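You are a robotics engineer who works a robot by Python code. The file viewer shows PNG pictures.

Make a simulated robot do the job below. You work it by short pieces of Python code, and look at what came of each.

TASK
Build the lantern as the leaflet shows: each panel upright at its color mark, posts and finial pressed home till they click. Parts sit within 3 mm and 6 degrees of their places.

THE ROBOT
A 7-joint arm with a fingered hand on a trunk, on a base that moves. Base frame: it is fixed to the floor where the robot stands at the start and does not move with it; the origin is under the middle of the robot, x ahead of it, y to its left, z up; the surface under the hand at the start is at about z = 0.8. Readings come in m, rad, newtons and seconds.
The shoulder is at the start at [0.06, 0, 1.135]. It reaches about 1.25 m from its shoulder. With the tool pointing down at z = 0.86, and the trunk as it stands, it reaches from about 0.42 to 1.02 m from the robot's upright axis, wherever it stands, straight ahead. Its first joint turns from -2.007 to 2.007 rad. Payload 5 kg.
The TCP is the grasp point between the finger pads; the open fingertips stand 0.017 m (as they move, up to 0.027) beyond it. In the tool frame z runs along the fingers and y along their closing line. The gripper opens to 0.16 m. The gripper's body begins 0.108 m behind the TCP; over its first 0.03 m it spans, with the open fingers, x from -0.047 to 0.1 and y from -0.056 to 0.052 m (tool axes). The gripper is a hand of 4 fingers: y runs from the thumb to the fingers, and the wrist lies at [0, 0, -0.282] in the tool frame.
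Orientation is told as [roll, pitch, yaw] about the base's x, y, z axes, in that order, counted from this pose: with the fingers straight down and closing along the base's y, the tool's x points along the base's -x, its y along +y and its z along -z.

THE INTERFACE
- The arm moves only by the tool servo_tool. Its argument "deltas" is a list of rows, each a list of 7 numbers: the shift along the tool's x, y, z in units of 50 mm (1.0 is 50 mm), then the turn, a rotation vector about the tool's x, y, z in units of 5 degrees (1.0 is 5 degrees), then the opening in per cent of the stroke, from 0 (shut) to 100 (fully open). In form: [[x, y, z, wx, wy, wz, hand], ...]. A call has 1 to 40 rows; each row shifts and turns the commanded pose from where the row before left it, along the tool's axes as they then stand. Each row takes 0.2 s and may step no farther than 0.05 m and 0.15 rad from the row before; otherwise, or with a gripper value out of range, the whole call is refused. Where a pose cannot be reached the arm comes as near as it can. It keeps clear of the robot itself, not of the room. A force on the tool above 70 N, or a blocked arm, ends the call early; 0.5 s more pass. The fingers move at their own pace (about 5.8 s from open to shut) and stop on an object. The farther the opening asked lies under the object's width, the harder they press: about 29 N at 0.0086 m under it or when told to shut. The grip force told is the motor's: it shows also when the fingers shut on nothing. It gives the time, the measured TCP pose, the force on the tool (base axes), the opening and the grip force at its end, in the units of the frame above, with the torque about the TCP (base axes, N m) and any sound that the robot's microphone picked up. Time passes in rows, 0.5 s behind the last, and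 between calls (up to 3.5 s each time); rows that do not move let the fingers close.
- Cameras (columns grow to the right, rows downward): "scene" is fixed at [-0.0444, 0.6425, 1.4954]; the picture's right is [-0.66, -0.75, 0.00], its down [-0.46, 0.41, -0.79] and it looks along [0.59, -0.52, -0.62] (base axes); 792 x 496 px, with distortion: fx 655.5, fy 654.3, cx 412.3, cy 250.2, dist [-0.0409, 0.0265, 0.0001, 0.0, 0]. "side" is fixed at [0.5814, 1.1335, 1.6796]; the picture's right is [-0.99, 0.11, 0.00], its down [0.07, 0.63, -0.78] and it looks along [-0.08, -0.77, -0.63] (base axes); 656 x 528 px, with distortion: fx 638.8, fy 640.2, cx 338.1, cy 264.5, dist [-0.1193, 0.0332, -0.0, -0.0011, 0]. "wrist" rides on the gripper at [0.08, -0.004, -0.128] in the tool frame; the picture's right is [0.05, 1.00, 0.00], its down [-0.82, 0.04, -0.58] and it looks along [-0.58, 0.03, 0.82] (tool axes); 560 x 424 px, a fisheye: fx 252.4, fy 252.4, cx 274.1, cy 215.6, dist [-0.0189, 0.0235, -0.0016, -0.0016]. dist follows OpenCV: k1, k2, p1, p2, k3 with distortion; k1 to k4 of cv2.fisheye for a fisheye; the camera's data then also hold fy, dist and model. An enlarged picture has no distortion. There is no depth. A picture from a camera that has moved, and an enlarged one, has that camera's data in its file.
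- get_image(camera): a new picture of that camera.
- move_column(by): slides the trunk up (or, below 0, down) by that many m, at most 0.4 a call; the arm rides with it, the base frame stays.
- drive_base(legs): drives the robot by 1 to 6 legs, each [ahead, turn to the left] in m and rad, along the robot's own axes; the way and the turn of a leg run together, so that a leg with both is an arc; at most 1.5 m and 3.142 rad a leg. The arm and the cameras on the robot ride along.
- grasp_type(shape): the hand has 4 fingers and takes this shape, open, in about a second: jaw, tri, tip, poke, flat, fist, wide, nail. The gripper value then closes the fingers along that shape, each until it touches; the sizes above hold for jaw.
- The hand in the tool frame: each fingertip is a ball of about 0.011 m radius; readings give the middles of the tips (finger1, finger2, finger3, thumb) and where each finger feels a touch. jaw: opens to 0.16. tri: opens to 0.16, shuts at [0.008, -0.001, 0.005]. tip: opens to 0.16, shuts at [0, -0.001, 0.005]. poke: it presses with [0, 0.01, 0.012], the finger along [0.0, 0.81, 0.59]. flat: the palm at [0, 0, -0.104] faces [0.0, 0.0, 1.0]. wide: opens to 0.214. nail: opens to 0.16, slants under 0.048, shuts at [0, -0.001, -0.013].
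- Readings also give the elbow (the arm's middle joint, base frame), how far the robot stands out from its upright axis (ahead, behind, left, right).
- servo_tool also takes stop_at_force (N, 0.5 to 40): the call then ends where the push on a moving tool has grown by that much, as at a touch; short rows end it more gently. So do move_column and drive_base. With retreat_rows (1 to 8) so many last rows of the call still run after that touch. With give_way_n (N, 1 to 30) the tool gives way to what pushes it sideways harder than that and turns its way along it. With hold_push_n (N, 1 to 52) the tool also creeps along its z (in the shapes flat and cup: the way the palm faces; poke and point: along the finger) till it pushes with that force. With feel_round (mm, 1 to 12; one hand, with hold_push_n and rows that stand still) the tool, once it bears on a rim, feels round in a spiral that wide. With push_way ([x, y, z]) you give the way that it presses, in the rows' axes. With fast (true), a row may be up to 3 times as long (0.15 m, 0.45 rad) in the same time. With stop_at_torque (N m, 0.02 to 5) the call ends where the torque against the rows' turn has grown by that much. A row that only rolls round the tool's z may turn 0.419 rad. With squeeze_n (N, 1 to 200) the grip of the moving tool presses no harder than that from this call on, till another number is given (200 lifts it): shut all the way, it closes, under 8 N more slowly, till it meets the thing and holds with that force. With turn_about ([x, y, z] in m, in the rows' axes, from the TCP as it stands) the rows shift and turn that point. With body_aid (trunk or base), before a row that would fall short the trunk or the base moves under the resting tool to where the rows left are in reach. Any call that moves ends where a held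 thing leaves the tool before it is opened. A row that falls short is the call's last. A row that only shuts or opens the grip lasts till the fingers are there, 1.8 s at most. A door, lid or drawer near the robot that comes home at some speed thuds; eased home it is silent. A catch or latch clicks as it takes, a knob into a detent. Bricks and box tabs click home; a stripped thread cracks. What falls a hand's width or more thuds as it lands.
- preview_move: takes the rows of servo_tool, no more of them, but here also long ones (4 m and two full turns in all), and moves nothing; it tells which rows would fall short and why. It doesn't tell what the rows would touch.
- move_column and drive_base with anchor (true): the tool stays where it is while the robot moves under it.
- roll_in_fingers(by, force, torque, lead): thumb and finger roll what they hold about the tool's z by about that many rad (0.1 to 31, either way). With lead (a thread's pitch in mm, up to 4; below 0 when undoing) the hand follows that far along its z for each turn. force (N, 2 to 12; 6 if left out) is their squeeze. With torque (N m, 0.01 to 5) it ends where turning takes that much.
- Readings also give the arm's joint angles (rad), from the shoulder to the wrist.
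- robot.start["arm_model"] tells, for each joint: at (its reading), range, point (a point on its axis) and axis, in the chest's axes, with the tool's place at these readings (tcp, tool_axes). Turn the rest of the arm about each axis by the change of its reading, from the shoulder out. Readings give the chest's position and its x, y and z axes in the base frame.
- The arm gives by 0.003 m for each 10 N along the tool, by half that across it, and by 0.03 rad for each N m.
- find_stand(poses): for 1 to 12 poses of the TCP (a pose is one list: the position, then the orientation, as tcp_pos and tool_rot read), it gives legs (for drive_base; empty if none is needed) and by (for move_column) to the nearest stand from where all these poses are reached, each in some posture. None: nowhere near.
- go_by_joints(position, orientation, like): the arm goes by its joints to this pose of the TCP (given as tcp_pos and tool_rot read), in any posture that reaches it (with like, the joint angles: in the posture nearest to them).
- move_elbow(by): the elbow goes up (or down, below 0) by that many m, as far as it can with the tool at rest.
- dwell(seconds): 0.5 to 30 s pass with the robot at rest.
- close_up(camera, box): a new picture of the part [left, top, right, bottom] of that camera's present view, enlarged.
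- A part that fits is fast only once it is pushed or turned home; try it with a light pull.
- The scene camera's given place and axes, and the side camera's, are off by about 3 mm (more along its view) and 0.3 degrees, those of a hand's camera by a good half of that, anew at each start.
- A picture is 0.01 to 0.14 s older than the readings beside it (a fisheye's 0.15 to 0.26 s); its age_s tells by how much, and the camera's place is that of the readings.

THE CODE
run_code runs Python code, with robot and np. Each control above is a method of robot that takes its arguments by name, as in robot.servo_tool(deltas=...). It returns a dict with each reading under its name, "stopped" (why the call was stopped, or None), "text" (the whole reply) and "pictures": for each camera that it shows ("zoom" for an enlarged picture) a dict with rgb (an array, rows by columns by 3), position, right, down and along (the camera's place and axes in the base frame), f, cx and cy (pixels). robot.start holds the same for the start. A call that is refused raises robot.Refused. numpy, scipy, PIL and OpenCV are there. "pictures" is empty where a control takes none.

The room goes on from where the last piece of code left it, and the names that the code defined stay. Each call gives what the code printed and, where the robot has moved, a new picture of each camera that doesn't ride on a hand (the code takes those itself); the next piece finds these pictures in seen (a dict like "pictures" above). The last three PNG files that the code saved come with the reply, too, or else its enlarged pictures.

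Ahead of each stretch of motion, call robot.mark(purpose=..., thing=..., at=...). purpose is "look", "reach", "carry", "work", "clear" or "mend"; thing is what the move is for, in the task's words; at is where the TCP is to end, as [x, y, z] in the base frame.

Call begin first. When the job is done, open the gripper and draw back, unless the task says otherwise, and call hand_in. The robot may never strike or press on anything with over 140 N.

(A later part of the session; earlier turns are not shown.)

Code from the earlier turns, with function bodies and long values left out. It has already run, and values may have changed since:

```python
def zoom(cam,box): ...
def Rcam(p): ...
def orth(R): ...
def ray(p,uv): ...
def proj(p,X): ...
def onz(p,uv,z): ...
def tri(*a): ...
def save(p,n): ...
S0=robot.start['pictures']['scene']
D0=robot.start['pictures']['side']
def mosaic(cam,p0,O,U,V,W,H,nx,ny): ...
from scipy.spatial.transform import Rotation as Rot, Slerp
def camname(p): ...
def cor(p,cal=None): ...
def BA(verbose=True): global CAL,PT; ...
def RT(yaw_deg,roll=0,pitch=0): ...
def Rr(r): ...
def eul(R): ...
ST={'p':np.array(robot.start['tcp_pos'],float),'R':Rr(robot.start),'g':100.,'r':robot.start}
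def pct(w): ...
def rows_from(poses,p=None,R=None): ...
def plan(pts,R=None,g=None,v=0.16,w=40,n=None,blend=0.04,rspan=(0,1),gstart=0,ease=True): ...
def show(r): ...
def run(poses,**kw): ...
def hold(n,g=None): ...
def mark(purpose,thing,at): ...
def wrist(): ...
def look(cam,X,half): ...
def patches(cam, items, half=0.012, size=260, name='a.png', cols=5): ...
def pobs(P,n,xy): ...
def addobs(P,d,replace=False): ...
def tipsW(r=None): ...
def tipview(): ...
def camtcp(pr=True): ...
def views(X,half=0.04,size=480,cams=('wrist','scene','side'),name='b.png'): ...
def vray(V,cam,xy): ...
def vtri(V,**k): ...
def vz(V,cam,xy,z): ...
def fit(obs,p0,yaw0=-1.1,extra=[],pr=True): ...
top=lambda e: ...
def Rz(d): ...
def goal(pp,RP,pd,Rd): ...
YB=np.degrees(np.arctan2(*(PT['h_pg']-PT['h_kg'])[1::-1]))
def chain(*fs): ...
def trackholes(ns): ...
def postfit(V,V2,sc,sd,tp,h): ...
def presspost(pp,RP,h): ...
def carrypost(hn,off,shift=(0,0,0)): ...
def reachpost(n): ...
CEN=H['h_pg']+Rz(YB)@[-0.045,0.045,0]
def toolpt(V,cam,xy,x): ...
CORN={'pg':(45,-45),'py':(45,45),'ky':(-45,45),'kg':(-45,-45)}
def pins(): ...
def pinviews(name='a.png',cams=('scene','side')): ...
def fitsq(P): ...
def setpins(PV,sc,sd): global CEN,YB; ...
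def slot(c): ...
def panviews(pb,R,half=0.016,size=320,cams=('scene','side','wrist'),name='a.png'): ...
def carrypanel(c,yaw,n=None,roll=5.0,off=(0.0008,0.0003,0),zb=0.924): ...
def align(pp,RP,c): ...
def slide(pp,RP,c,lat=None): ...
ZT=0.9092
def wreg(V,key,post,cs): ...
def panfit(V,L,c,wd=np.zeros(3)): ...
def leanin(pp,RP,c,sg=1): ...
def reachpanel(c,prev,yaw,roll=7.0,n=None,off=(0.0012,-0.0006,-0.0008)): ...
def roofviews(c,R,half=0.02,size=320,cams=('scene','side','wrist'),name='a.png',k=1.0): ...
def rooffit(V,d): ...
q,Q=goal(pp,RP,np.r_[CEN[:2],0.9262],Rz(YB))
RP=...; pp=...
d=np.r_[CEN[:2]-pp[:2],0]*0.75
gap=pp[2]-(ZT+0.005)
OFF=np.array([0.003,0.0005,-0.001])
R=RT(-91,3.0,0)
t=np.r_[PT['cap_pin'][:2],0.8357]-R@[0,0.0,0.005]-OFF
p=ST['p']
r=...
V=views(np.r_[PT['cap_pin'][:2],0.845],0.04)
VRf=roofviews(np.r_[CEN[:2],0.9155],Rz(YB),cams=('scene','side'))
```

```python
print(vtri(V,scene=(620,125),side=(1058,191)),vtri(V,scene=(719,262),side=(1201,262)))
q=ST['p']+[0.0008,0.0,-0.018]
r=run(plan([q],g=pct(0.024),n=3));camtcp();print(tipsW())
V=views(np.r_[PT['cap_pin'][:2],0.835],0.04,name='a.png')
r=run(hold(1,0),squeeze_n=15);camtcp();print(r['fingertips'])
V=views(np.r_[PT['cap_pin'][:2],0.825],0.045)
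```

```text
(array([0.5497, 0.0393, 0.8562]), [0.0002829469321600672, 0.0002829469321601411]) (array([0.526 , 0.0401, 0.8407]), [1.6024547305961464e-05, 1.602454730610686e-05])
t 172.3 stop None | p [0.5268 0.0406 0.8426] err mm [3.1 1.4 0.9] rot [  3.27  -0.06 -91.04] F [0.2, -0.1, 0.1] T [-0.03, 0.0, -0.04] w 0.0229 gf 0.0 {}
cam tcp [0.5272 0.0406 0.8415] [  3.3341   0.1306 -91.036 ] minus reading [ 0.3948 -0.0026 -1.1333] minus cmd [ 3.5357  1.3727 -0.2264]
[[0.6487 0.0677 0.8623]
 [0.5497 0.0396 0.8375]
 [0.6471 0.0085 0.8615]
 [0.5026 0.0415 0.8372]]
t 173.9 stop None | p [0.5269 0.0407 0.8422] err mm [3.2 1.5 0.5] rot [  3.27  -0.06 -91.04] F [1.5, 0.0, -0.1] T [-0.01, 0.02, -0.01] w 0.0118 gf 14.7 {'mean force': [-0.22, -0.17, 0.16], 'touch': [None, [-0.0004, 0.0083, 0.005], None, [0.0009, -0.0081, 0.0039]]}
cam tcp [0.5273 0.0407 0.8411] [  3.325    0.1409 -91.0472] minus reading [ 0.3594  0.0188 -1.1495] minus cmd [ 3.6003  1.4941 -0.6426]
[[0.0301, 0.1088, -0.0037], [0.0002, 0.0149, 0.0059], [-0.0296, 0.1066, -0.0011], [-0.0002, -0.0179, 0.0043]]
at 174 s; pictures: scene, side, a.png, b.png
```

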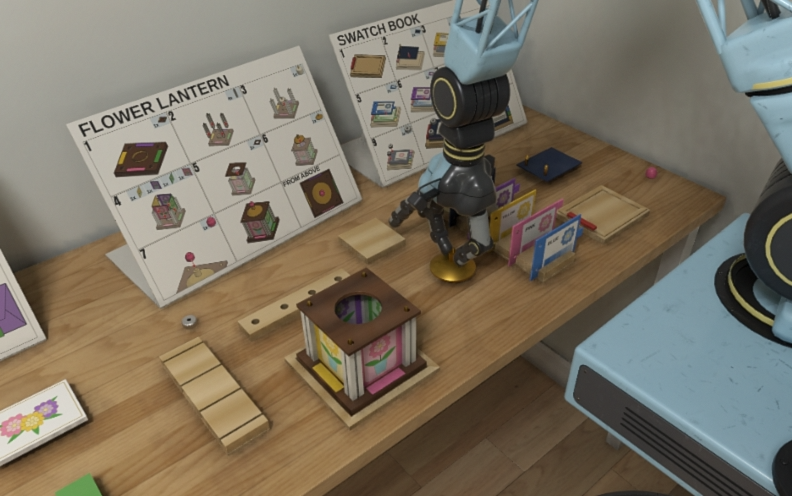

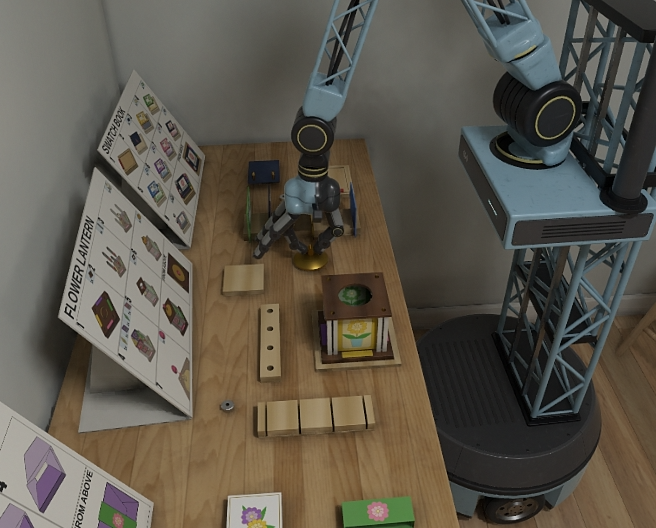

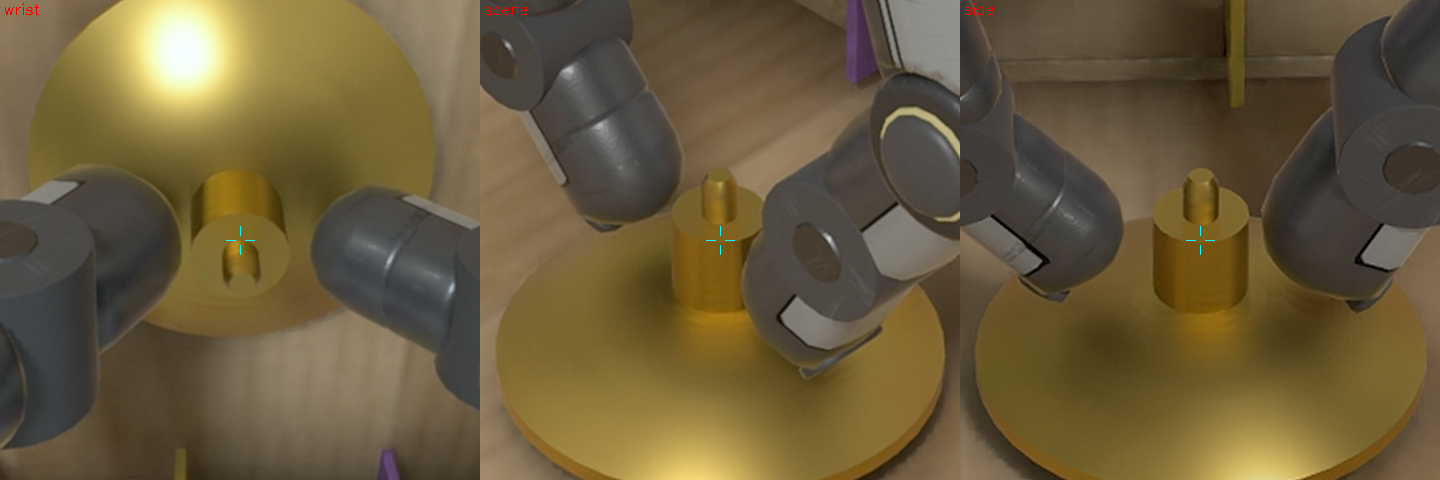

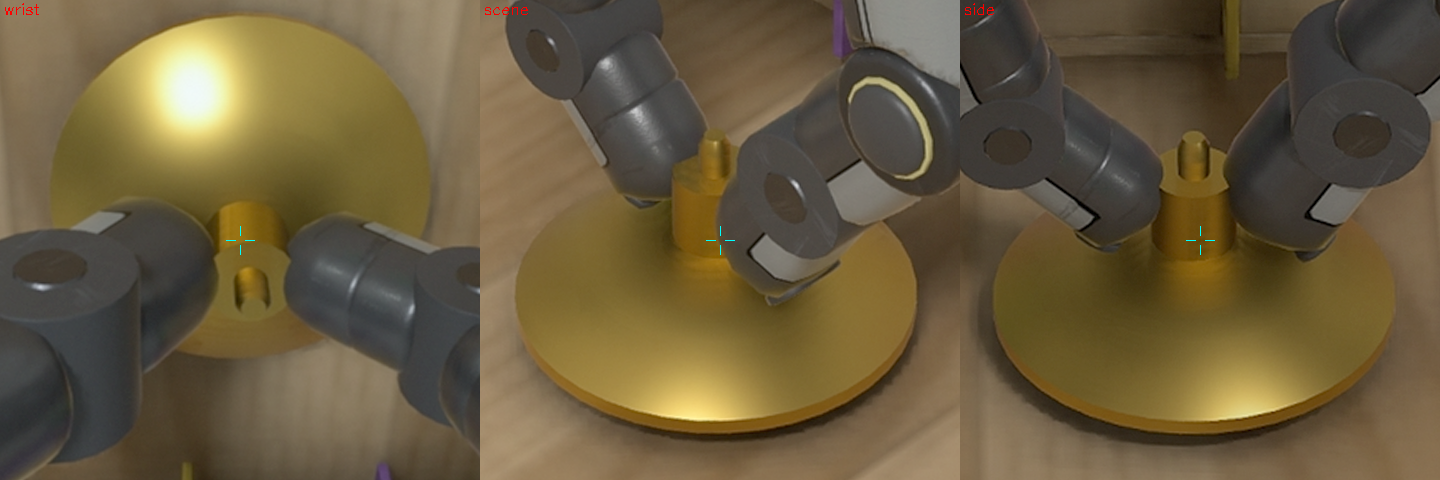

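```python
c0=vtri(V,scene=(714,133),side=(1193,136));print(c0)
RCEN=np.r_[CEN[:2]+[-0.0006,-0.0003],0.9155]
p=ST['p'];q=p+np.r_[RCEN[:2]-c0[0][:2],0.1075+0.011]
mark('carry','cap',q-[0,0,0.011])
r=run(plan([[p[0],p[1],1.0],[q[0],q[1],0.995],q],blend=0.04,v=0.14));camtcp();print(r['fingertips'])
V=views(RCEN+[0,0,0.0285],0.045,size=600)
```

```text
(array([0.5274, 0.04  , 0.8498]), [5.231464556497918e-05, 5.231464556509304e-05])
t 177.6 stop None | p [0.4597 0.2821 0.9606] err mm [1.9 0.5 0.4] rot [  3.27  -0.06 -91.04] F [-0.3, -0.9, 0.0] T [0.01, -0.02, -0.02] w 0.0117 gf 15.2 {'touch': [None, [-0.0002, 0.0082, 0.0054], None, [0.001, -0.0074, 0.0042]]}
cam tcp [0.46   0.282  0.9599] [  3.3825   0.057  -90.9103] minus reading [ 0.276  -0.1465 -0.7206] minus cmd [ 2.1598  0.3767 -0.3137]
[[0.0299, 0.0942, 0.004], [0.0002, 0.0149, 0.0059], [-0.0301, 0.0991, 0.0033], [-0.0002, -0.0179, 0.0043]]
at 178 s; pictures: scene, side, b.png
```

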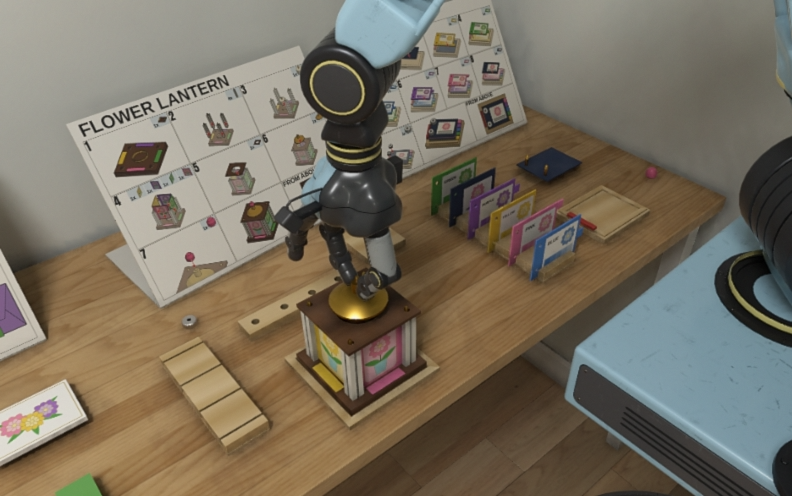

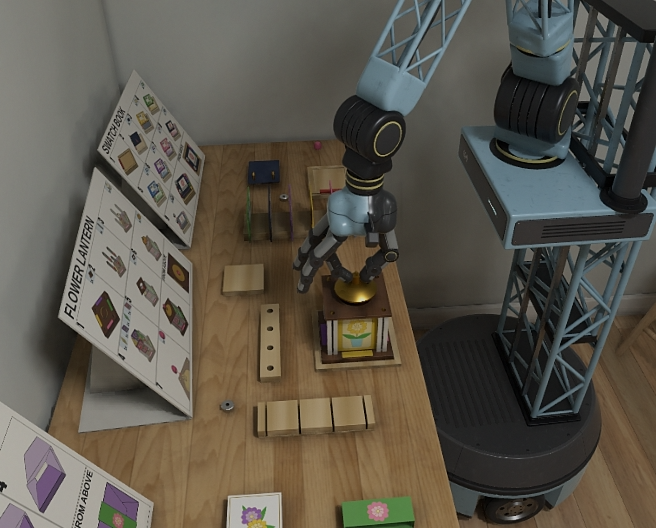

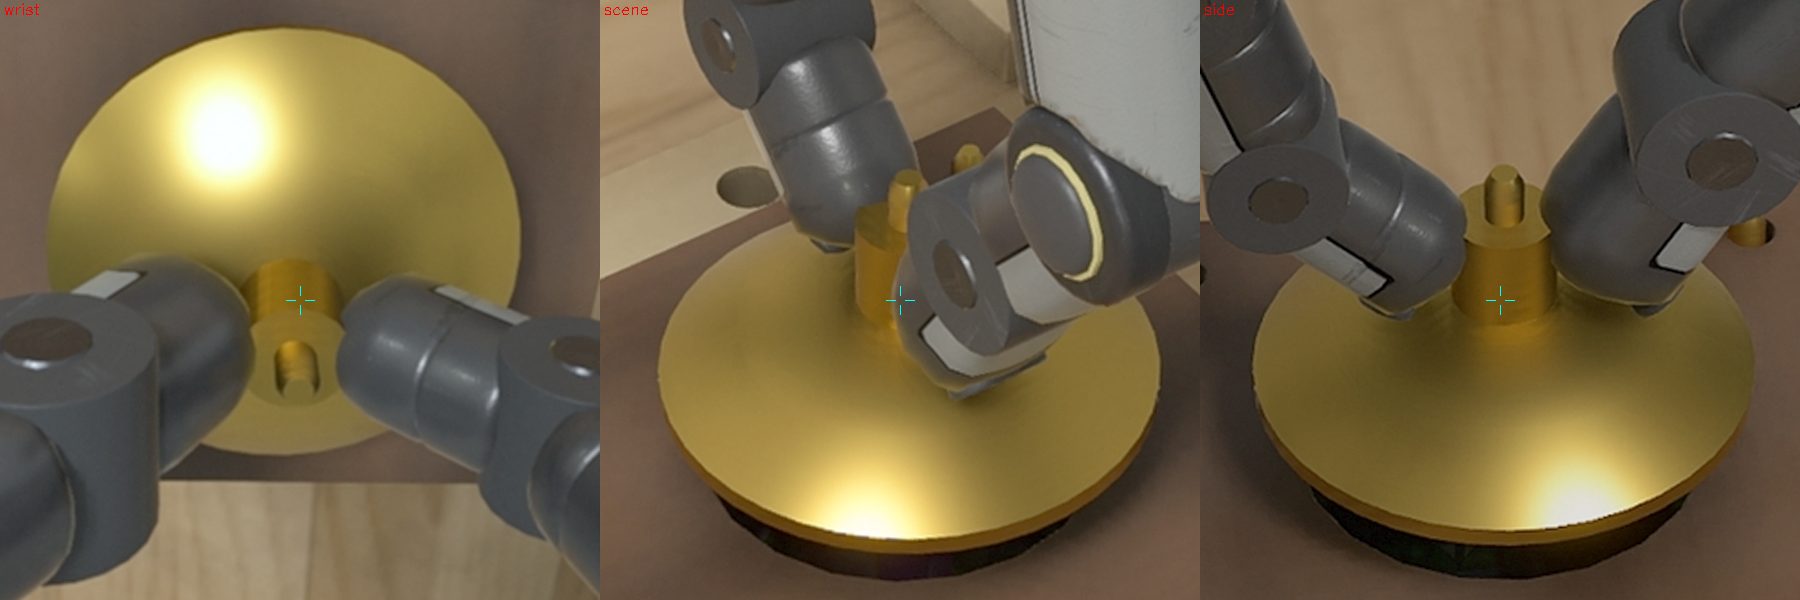

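```python
c1=vtri(V,scene=(906,177),side=(1504,172));print(c1,(c1[0]-RCEN)*1000)
c2=vtri(V,scene=(909,374),side=(1503.5,366));print(c2,(c2[0]-RCEN)*1000)
d=np.r_[RCEN[:2]-c2[0][:2],0];gap=c1[0][2]-0.041-0.9155;p=ST['p']+d*0.9
r=run([(p-[0,0,z],ST['R'],ST['g']) for z in [0.001]+list(np.linspace(0.003,gap+0.0018,6))],stop_at_force=4)
if r['stopped']: ST['p']=np.r_[p[:2],r['tcp_pos'][2]+0.0003]
V=views(RCEN+[0,0,0.018],0.045,size=600)
```

```text
(array([0.4609, 0.2817, 0.9683]), [4.433573733363155e-06, 4.433573733333083e-06]) [-0.6801 -0.5977 52.8458]
(array([0.4608, 0.2811, 0.9294]), [0.0003026109035288507, 0.0003026109035289399]) [-0.8275 -1.2187 13.852 ]
t 179.3 stop None | p [0.461  0.2838 0.948 ] err mm [2.4 1.1 1.5] rot [  3.27  -0.06 -91.04] F [0.9, 0.8, 2.4] T [-0.04, 0.03, 0.01] w 0.0117 gf 15.2 {'touch': [None, [-0.0009, 0.0082, 0.0053], None, [0.0012, -0.0074, 0.0047]]}
at 179 s; pictures: scene, side, b.png
```

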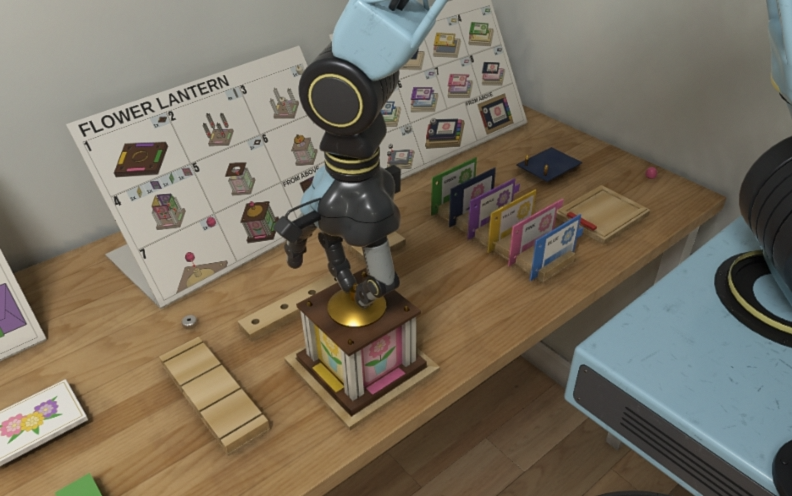

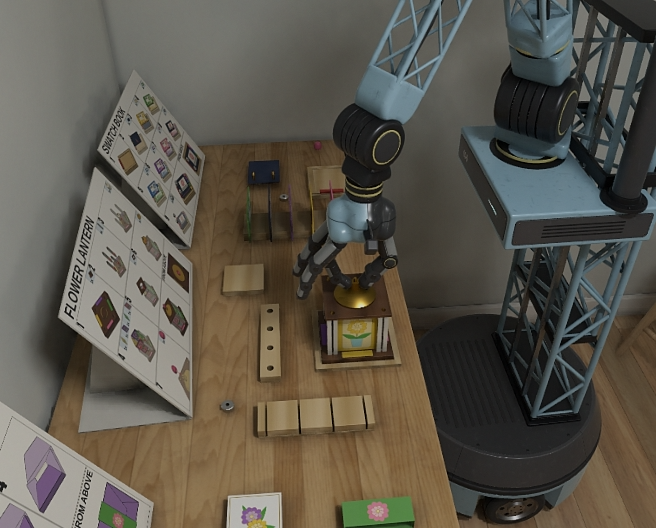

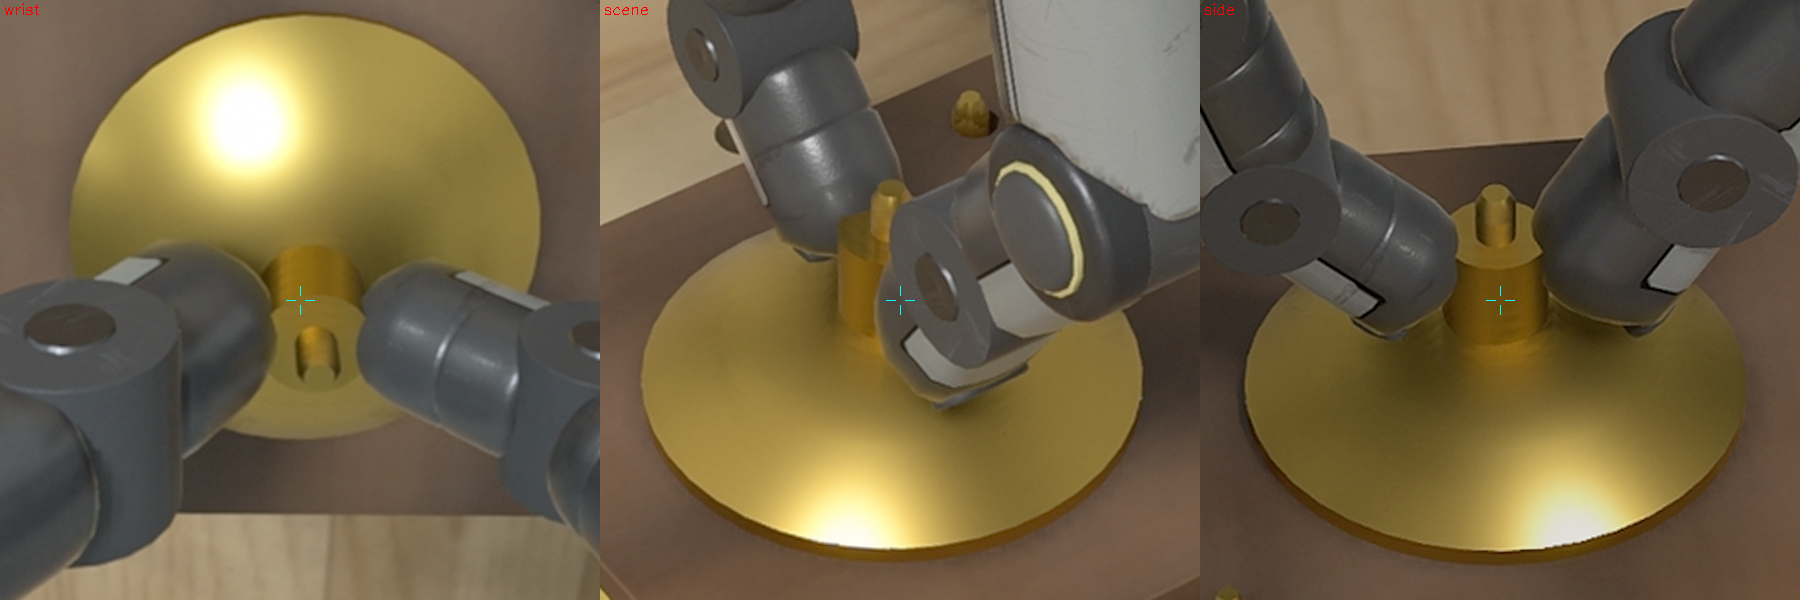

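```python
print(vtri(V,scene=(889,187),side=(1495,192)))
Zw_d=zoom('side',[400,250,656,400]);save(Zw_d,'a.png')
Zw_s=zoom('scene',[500,60,792,420]);save(Zw_s,'b.png')
VF=views(PT['fin_top']-[0,0,0.009],0.02,size=600,cams=('scene','side'),name='c.png')
print(onz(cor(D0),(365,139),0.803),onz(cor(D0),(205,146),0.803),onz(cor(S0),(724,197),0.803))
```

```text
(array([0.4625, 0.2836, 0.9559]), [8.777482986542363e-06, 8.77748298660972e-06])
[ 0.3307 -0.5084  0.803 ] [ 0.7908 -0.5192  0.803 ] [ 0.3346 -0.51    0.803 ]
at 179 s; pictures: a.png, b.png, c.png
```

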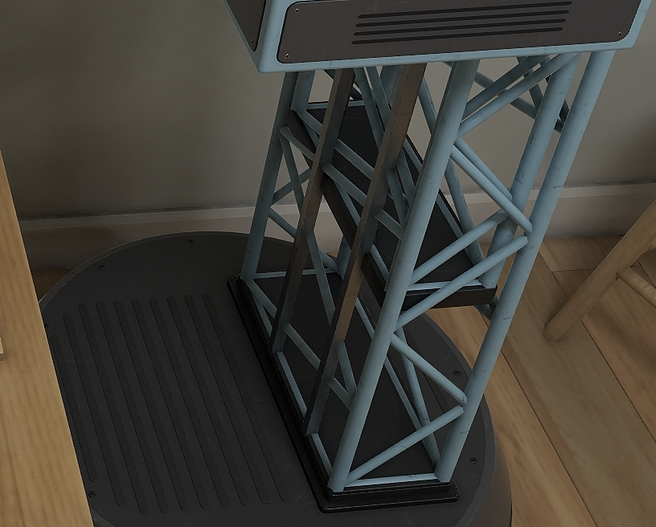

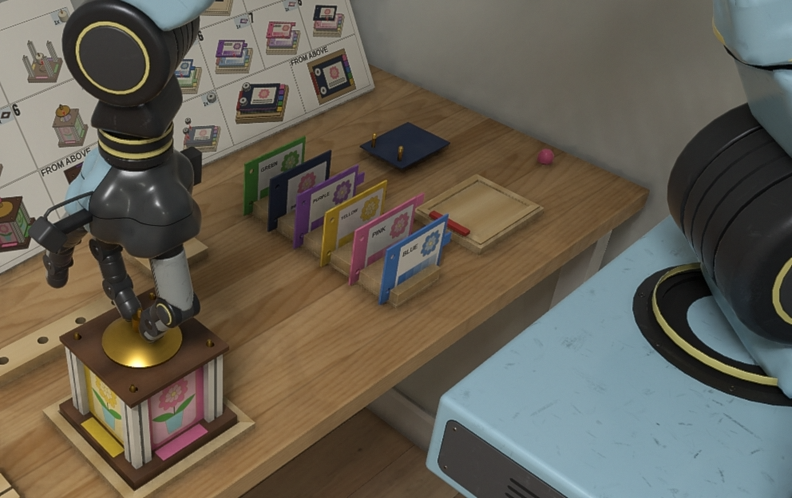

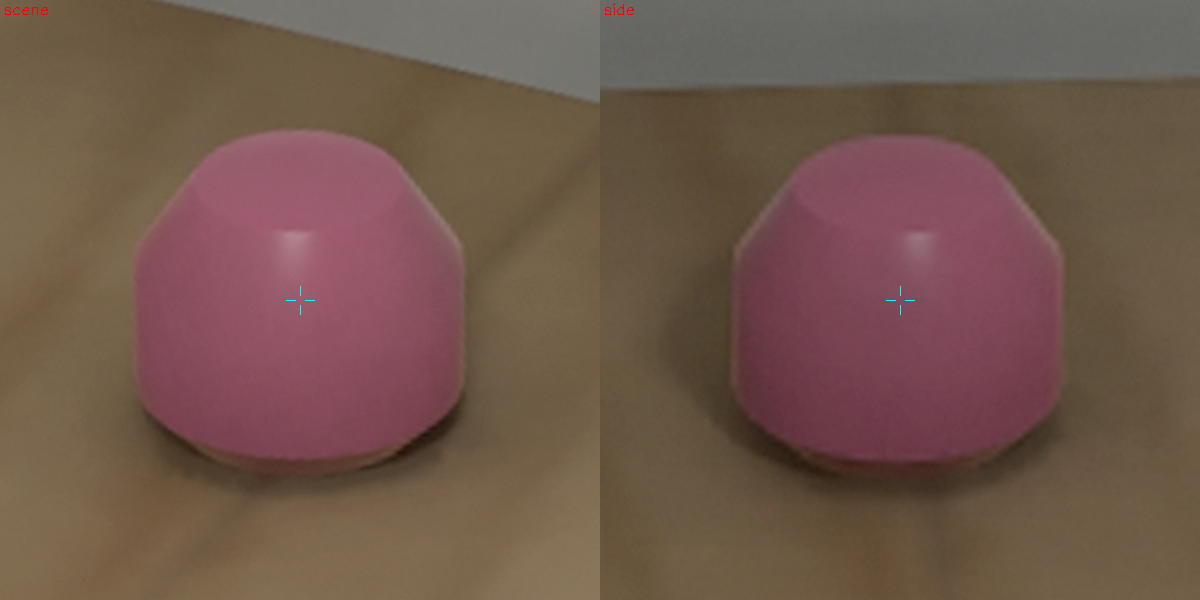

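```python
print('floor line side',onz(cor(Zw_d),(560,238),0),onz(cor(Zw_d),(615,235),0),onz(cor(Zw_d),(45,272),0))
print('floor line scene',onz(cor(Zw_s),(372,412),0),onz(cor(Zw_s),(425,452),0))
print('top',vtri(VF,scene=(298,180),side=(899,183)),'mid',vtri(VF,scene=(300,322),side=(898,324)))
AM=robot.start['arm_model']
def fk(q):
    pts=[np.array(a,float) for a in AM['point']]+[np.array(AM['tcp'],float)];ax=[np.array(a,float) for a in AM['axis']];Rm=np.array(AM['tool_axes'],float).T
    for i in range(7):
        G=Rot.from_rotvec(ax[i]*(q[i]-AM['at'][i])).as_matrix()
        for j in range(i+1,8): pts[j]=pts[i]+G@(pts[j]-pts[i])
        for j in range(i+1,7): ax[j]=G@ax[j]
        Rm=G@Rm
    return np.array(pts)+[0,0,1.1352],Rm
print(fk(ST['r']['joint angles'])[0],ST['r']['joint angles'])
p=ST['p'];pl=plan([[p[0],p[1],1.02],[0.53,-0.05,1.01],[0.4713,-0.467,0.96],[0.4713,-0.467,0.822]],RT(-91,3,0),v=0.22,blend=0.08)
print(len(pl),robot.preview_move(deltas=rows_from(pl))['text'])
```

```text
floor line side [-0.697  -0.4993  0.    ] [-0.7848 -0.4966 -0.    ] [ 0.1104 -0.5114 -0.    ]
floor line scene [ 0.74   -0.5268  0.    ] [ 0.5895 -0.524   0.    ]
top (array([ 0.4714, -0.467 ,  0.8215]), [0.0001160298996545938, 0.00011602989965429093]) mid (array([ 0.4715, -0.4674,  0.8106]), [4.949368432743843e-05, 4.949368432759244e-05])
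[[ 0.06   -0.0003  1.0353]
 [ 0.0599 -0.0003  1.1353]
 [ 0.0925  0.0347  1.2772]
 [ 0.2023  0.1395  1.5949]
 [ 0.2996  0.2009  1.4931]
 [ 0.4451  0.2833  1.2281]
 [ 0.4489  0.2832  1.1582]
 [ 0.4606  0.2829  0.9469]] [-0.822, 0.325, -0.211, 2.264, 0.068, 0.517, 0.581]
25 every row is in reach
fingertips at the last pose, as now bent (base frame): [[0.568, -0.437, 0.821], [0.489, -0.466, 0.815], [0.572, -0.497, 0.822], [0.456, -0.465, 0.815]]
at 179 s; pictures: scene, side
```

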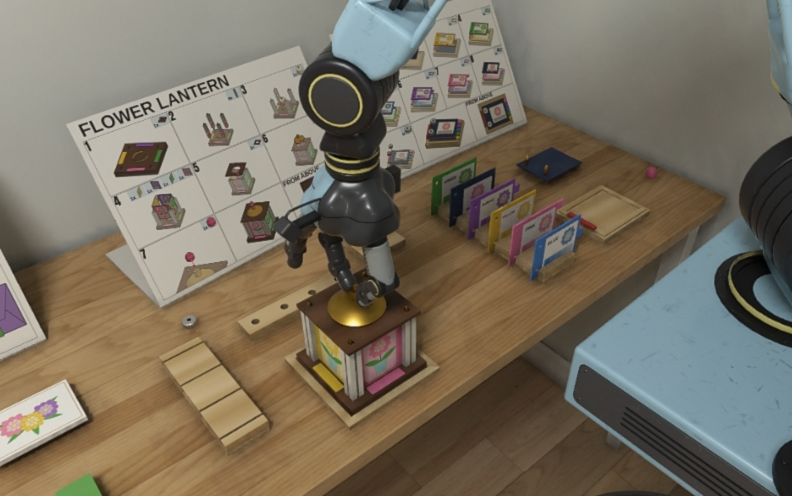

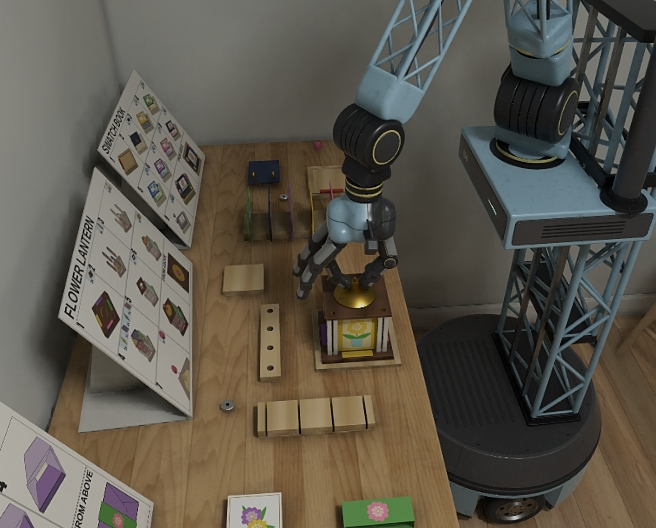

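```python
# extent of the small box on the hand's back, from the side picture with the green panel in hand
pt_,Rt_=np.array([0.4615,0.239,1.0045]),RT(179.2,7.1,-0.2)
for uv in [(396,165),(395,184),(386,184)]:
    o,d=ray(cor(D0),uv);o=Rt_.T@(o-pt_);d=Rt_.T@d;print(o+d*(0-o[1])/d[1])
FIN=np.array([0.4714,-0.4671,0.803])
for th in (10,12,15):
    R=Rot.from_euler('x',-th,degrees=True).as_matrix()@RT(-91.2,3.0,0);t=FIN+[0,0,0.0135]-R@[0,0,0.005]
    print(th,eul(R),t,'box',t+R@[-0.075,0,-0.135],'wrist',t+R@[0,0,-0.282],'f1',t+R@[0.03,0.108,-0.002],t+R@[0.03,0.094,0.004],'f3',t+R@[-0.043,0.11,-0.01])
```

```text
[-0.0655 -0.     -0.1605]
[-0.0665 -0.     -0.1218]
[-0.0516  0.     -0.1227]
10 [  3.2116  -9.9978 -91.2185] [ 0.4711 -0.4662  0.8214] box [ 0.4625 -0.5165  0.9672] wrist [ 0.4564 -0.417   1.0987] f1 [ 0.5795 -0.4376  0.8241] [ 0.5658 -0.4385  0.8175] f3 [ 0.5795 -0.5081  0.8448]
12 [  3.255  -11.9973 -91.2268] [ 0.4711 -0.4661  0.8214] box [ 0.4625 -0.5112  0.9688] wrist [ 0.4564 -0.4072  1.0968] f1 [ 0.5795 -0.4373  0.8231] [ 0.5658 -0.4385  0.8165] f3 [ 0.5795 -0.5071  0.8462]
15 [  3.3215 -14.9966 -91.2423] [ 0.4711 -0.4658  0.8213] box [ 0.4625 -0.5032  0.9709] wrist [ 0.4564 -0.3926  1.0933] f1 [ 0.5795 -0.437   0.8215] [ 0.5658 -0.4385  0.815 ] f3 [ 0.5795 -0.5055  0.8482]
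at 179 s; pictures: none, as the robot has not moved
```

```python
mark('clear','cap',ST['p']+[0,0,0.05])
r=run(hold(1,pct(0.027)))
OFF=np.array([0.0027,0.0008,-0.0003])
RF=Rot.from_euler('x',-12,degrees=True).as_matrix()@RT(-91.2,2.7,0);tF=FIN+[0,0,0.0135]-RF@[0,0,0.005];t=tF-OFF;p=ST['p']
mark('reach','finial',tF)
r=run(plan([[p[0],p[1],1.03],[0.52,-0.05,1.01],[t[0],t[1]+0.035,0.95],t+[0,0.004,0.022]],RF,pct(0.034),v=0.2,blend=0.06,rspan=(0.2,0.7),gstart=0.2));camtcp();print(r['fingertips'],tipsW(),r['joint angles'],r['elbow'])
V=views(FIN+[0,0,0.022],0.04)
save(tipview(),'a.png')
VK=views(RCEN+[0,0,0.018],0.045,size=600,cams=('scene','side'),name='c.png')
```

```text
t 181.1 stop None | p [0.4613 0.283  0.9455] err mm [ 2.7  0.3 -1. ] rot [  3.27  -0.06 -91.04] F [0.3, -0.5, 0.0] T [0.03, 0.0, 0.02] w 0.0283 gf 0.0 {'mean force': [0.22, 0.15, 1.31]}
t 186.4 stop None | p [ 0.4709 -0.4623  0.842 ] err mm [ 2.4  0.6 -1.7] rot [  2.86 -11.8  -91.21] F [-0.7, 0.3, 0.6] T [-0.02, 0.04, 0.0] w 0.0336 gf 0.0 {}
cam tcp [ 0.4715 -0.4613  0.8426] [  3.0409 -11.83   -91.0982] minus reading [0.5797 1.0368 0.5673] minus cmd [ 3.0152  1.5936 -1.117 ]
[[0.0295, 0.1237, -0.0126], [0.0003, 0.0277, 0.0059], [-0.0292, 0.1233, -0.0153], [0.0003, -0.0302, 0.0043]] [[ 0.5945 -0.4322  0.8543]
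 [ 0.4988 -0.4635  0.8375]
 [ 0.5927 -0.4891  0.869 ]
 [ 0.4409 -0.4626  0.8363]] [0.559, 0.648, -0.284, 2.065, 0.201, 0.276, -0.944] [0.3381, -0.1862, 1.5088]
at 186 s; pictures: scene, side, b.png, a.png, c.png
```

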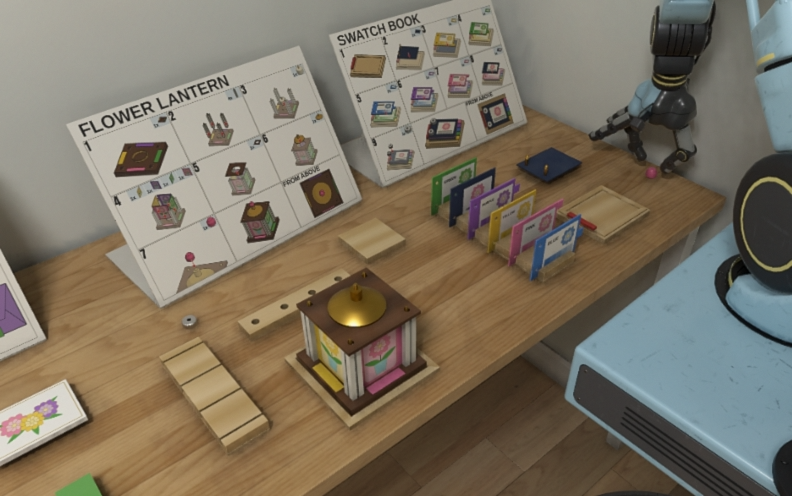

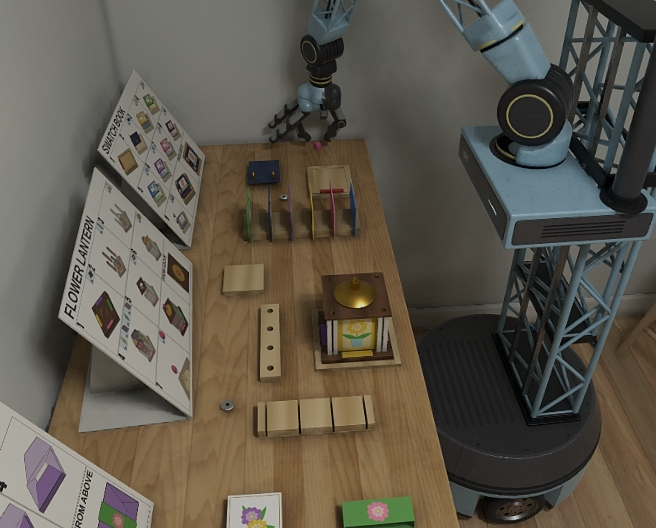

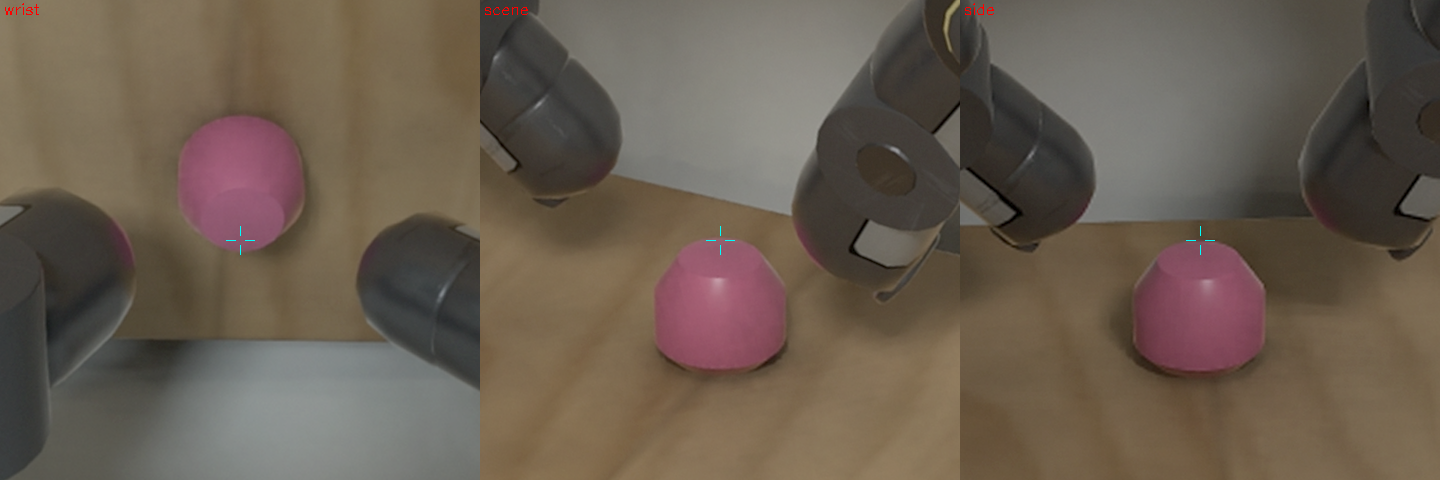

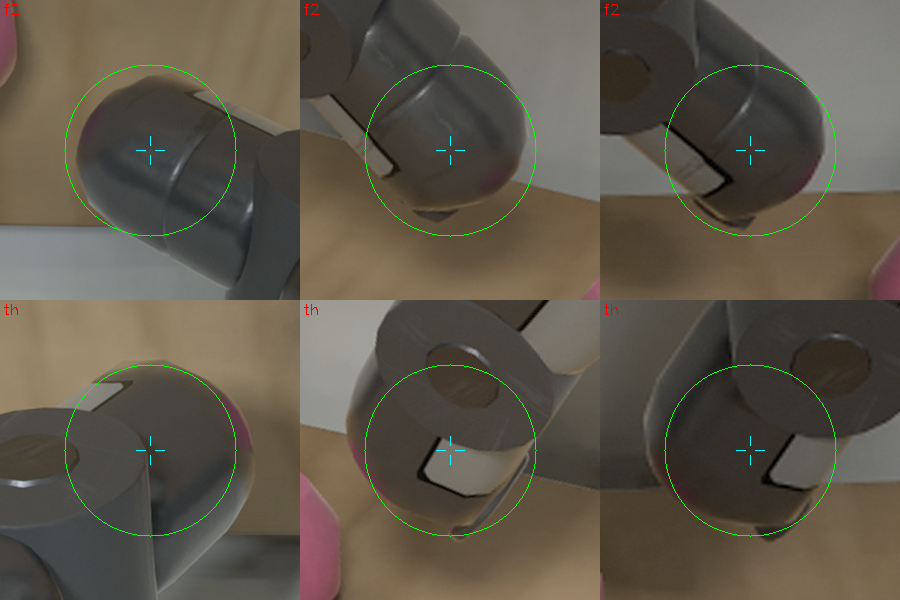

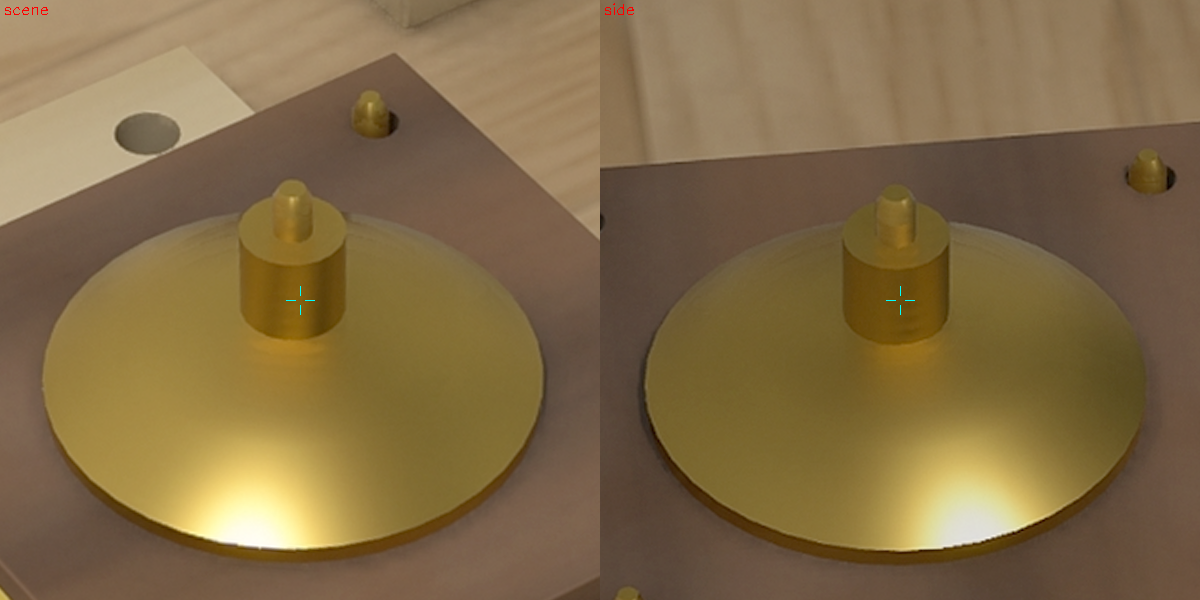

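```python
print(vz(V,'wrist',(243,219),0.8215))
PIN=vtri(VK,scene=(292.5,188),side=(895.5,192))[0];print('pin',PIN,'knob top',vtri(VK,scene=(292.5,229),side=(896,233))[0])
p=ST['p'].copy();q=p+[-0.0003,-0.0044,-0.0222]
r=run(plan([[q[0],q[1],q[2]+0.009],q],g=pct(0.030),n=6,blend=0.004),stop_at_force=2.5)
if r['stopped']: ST['p']=np.r_[q[:2],r['tcp_pos'][2]+0.001]
camtcp();print(tipsW())
V=views(FIN+[0,0,0.012],0.03)
```

```text
[ 0.472  -0.4655  0.8215]
pin [0.4624 0.2831 0.9555] knob top [0.4623 0.2832 0.9476]
t 188.4 stop stopped in row 6: the force on the tool changed by as much as was asked; the commanded pose now lies on the row's line, as far along as the tool got | p [ 0.4723 -0.4676  0.8221] err mm [ 4.1 -0.3  0.6] rot [  2.86 -11.8  -91.21] F [0.4, -1.4, 1.3] T [-0.01, 0.03, 0.0] w 0.0289 gf 0.1 {'touch': [None, None, None, [0.0078, -0.0308, 0.0188]]}
cam tcp [ 0.4706 -0.466   0.8221] [  2.9176 -11.7275 -91.1666] minus reading [-1.7164  1.6218 -0.0425] minus cmd [ 2.4191  1.2785 -1.0425]
[[ 0.5976 -0.4367  0.8364]
 [ 0.4973 -0.4694  0.8174]
 [ 0.5906 -0.4969  0.845 ]
 [ 0.4443 -0.4682  0.8166]]
at 188 s; pictures: scene, side, b.png
```

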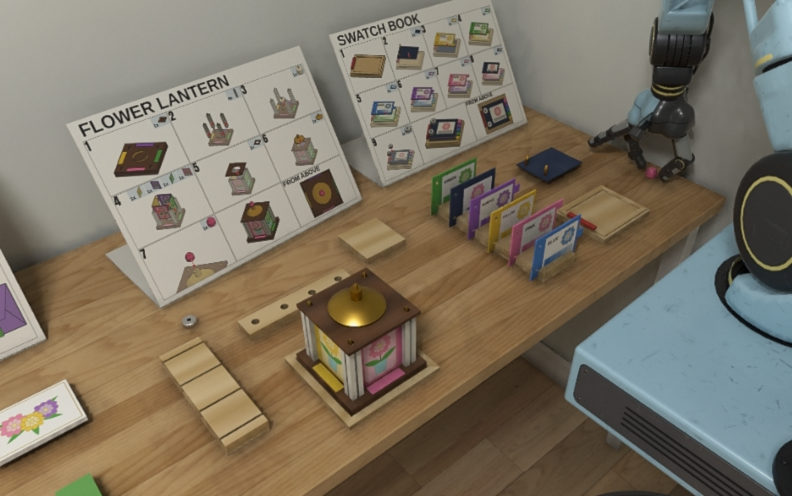

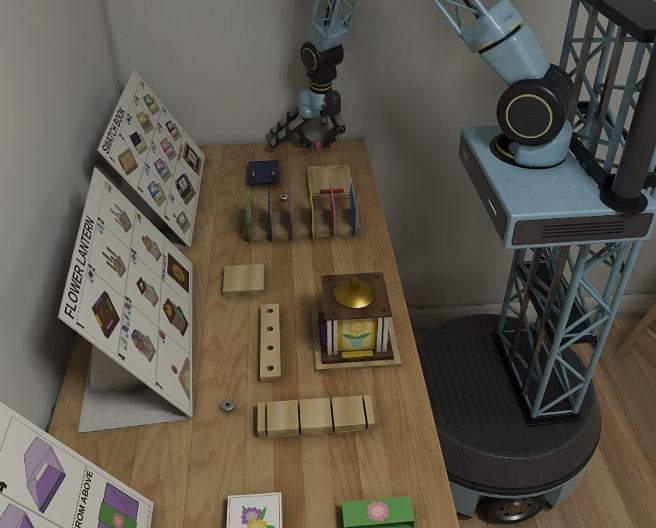

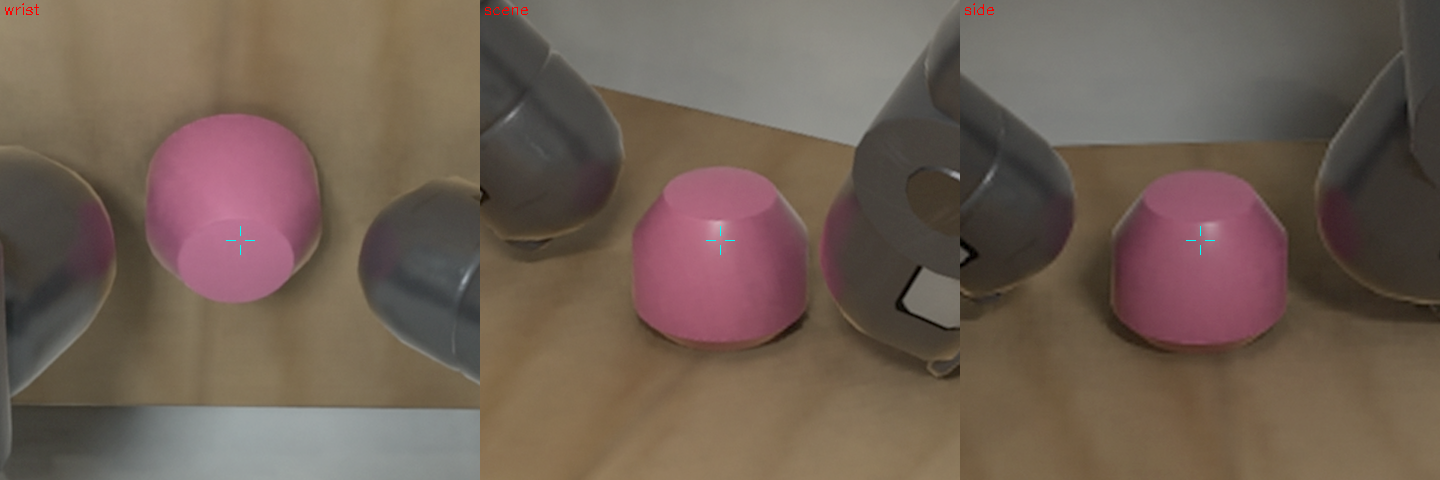

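```python
ST['p'][2]=0.8222
r=run(plan([ST['p']+[-0.0004,0.0017,0.0004]],n=2,ease=False));camtcp();print(tipsW())
V=views(FIN+[0,0,0.012],0.03)
```

```text
t 189.3 stop None | p [ 0.4704 -0.465   0.8219] err mm [ 2.6  0.6 -0.7] rot [  2.86 -11.8  -91.21] F [0.4, 0.5, 0.6] T [0.0, 0.04, -0.02] w 0.0289 gf 0.0 {'touch': [None, None, None, [0.0078, -0.0311, 0.0197]]}
cam tcp [ 0.4703 -0.4647  0.8228] [  2.8322 -11.7559 -91.0972] minus reading [-0.0808  0.2785  0.8942] minus cmd [2.5547 0.8353 0.1942]
[[ 0.5957 -0.4341  0.8362]
 [ 0.4954 -0.4668  0.8172]
 [ 0.592  -0.4935  0.8462]
 [ 0.4443 -0.4664  0.8164]]
at 189 s; pictures: scene, side, b.png
```

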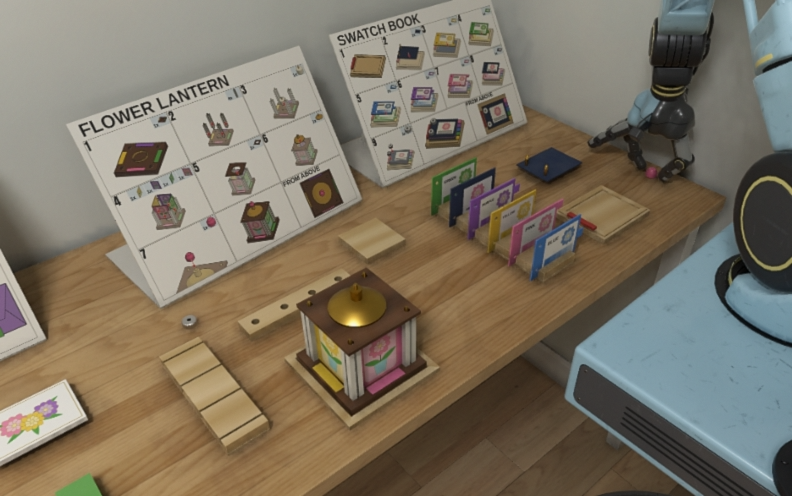

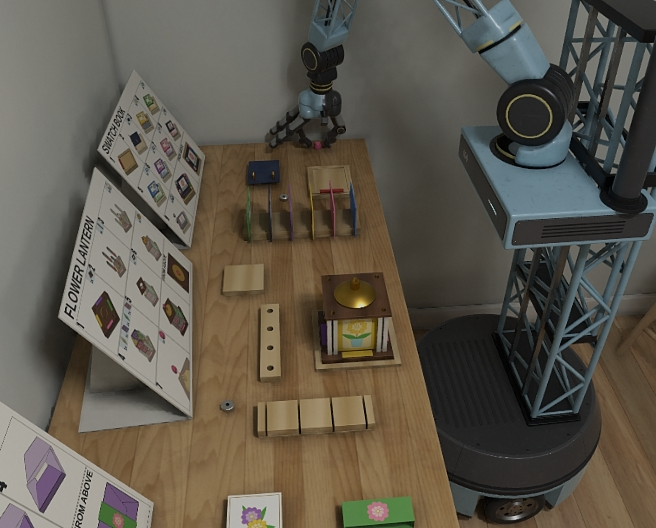

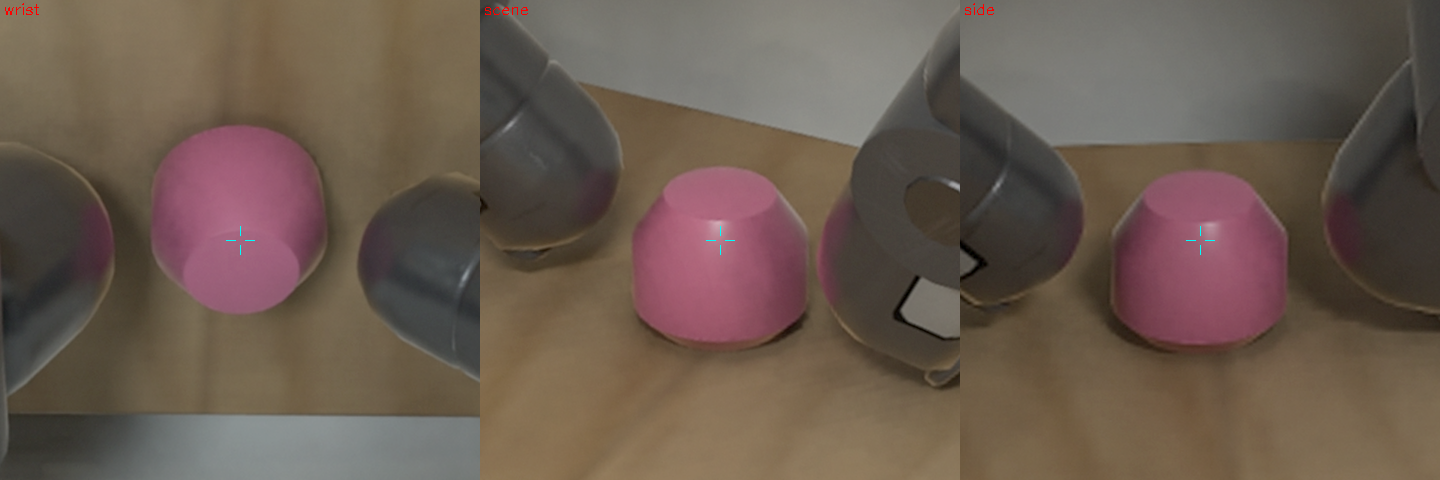

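```python
r=run(hold(1,0),squeeze_n=15);camtcp();print(r['fingertips'],tipsW())
V=views(FIN+[0,0,0.012],0.03)
```

```text
t 190.7 stop None | p [ 0.4704 -0.4651  0.8219] err mm [ 2.6  0.5 -0.7] rot [  2.81 -11.75 -91.1 ] F [-0.8, 0.1, 0.5] T [-0.01, -0.01, -0.01] w 0.0139 gf 4.8 {'mean force': [-0.4, 0.07, 1.17], 'touch': [None, [0.0008, 0.0111, 0.0104], None, [-0.0001, -0.0114, 0.0104]]}
cam tcp [ 0.4704 -0.4649  0.8227] [  2.8648 -11.7732 -91.0889] minus reading [0.0063 0.2468 0.8316] minus cmd [2.6418 0.7035 0.1316]
[[0.0305, 0.118, -0.0094], [-0.0003, 0.0177, 0.0059], [-0.0303, 0.1158, -0.0083], [-0.0007, -0.0196, 0.0044]] [[ 0.5884 -0.4344  0.8305]
 [ 0.4883 -0.4668  0.817 ]
 [ 0.5851 -0.4941  0.8417]
 [ 0.451  -0.4665  0.8168]]
at 191 s; pictures: scene, side, b.png
```

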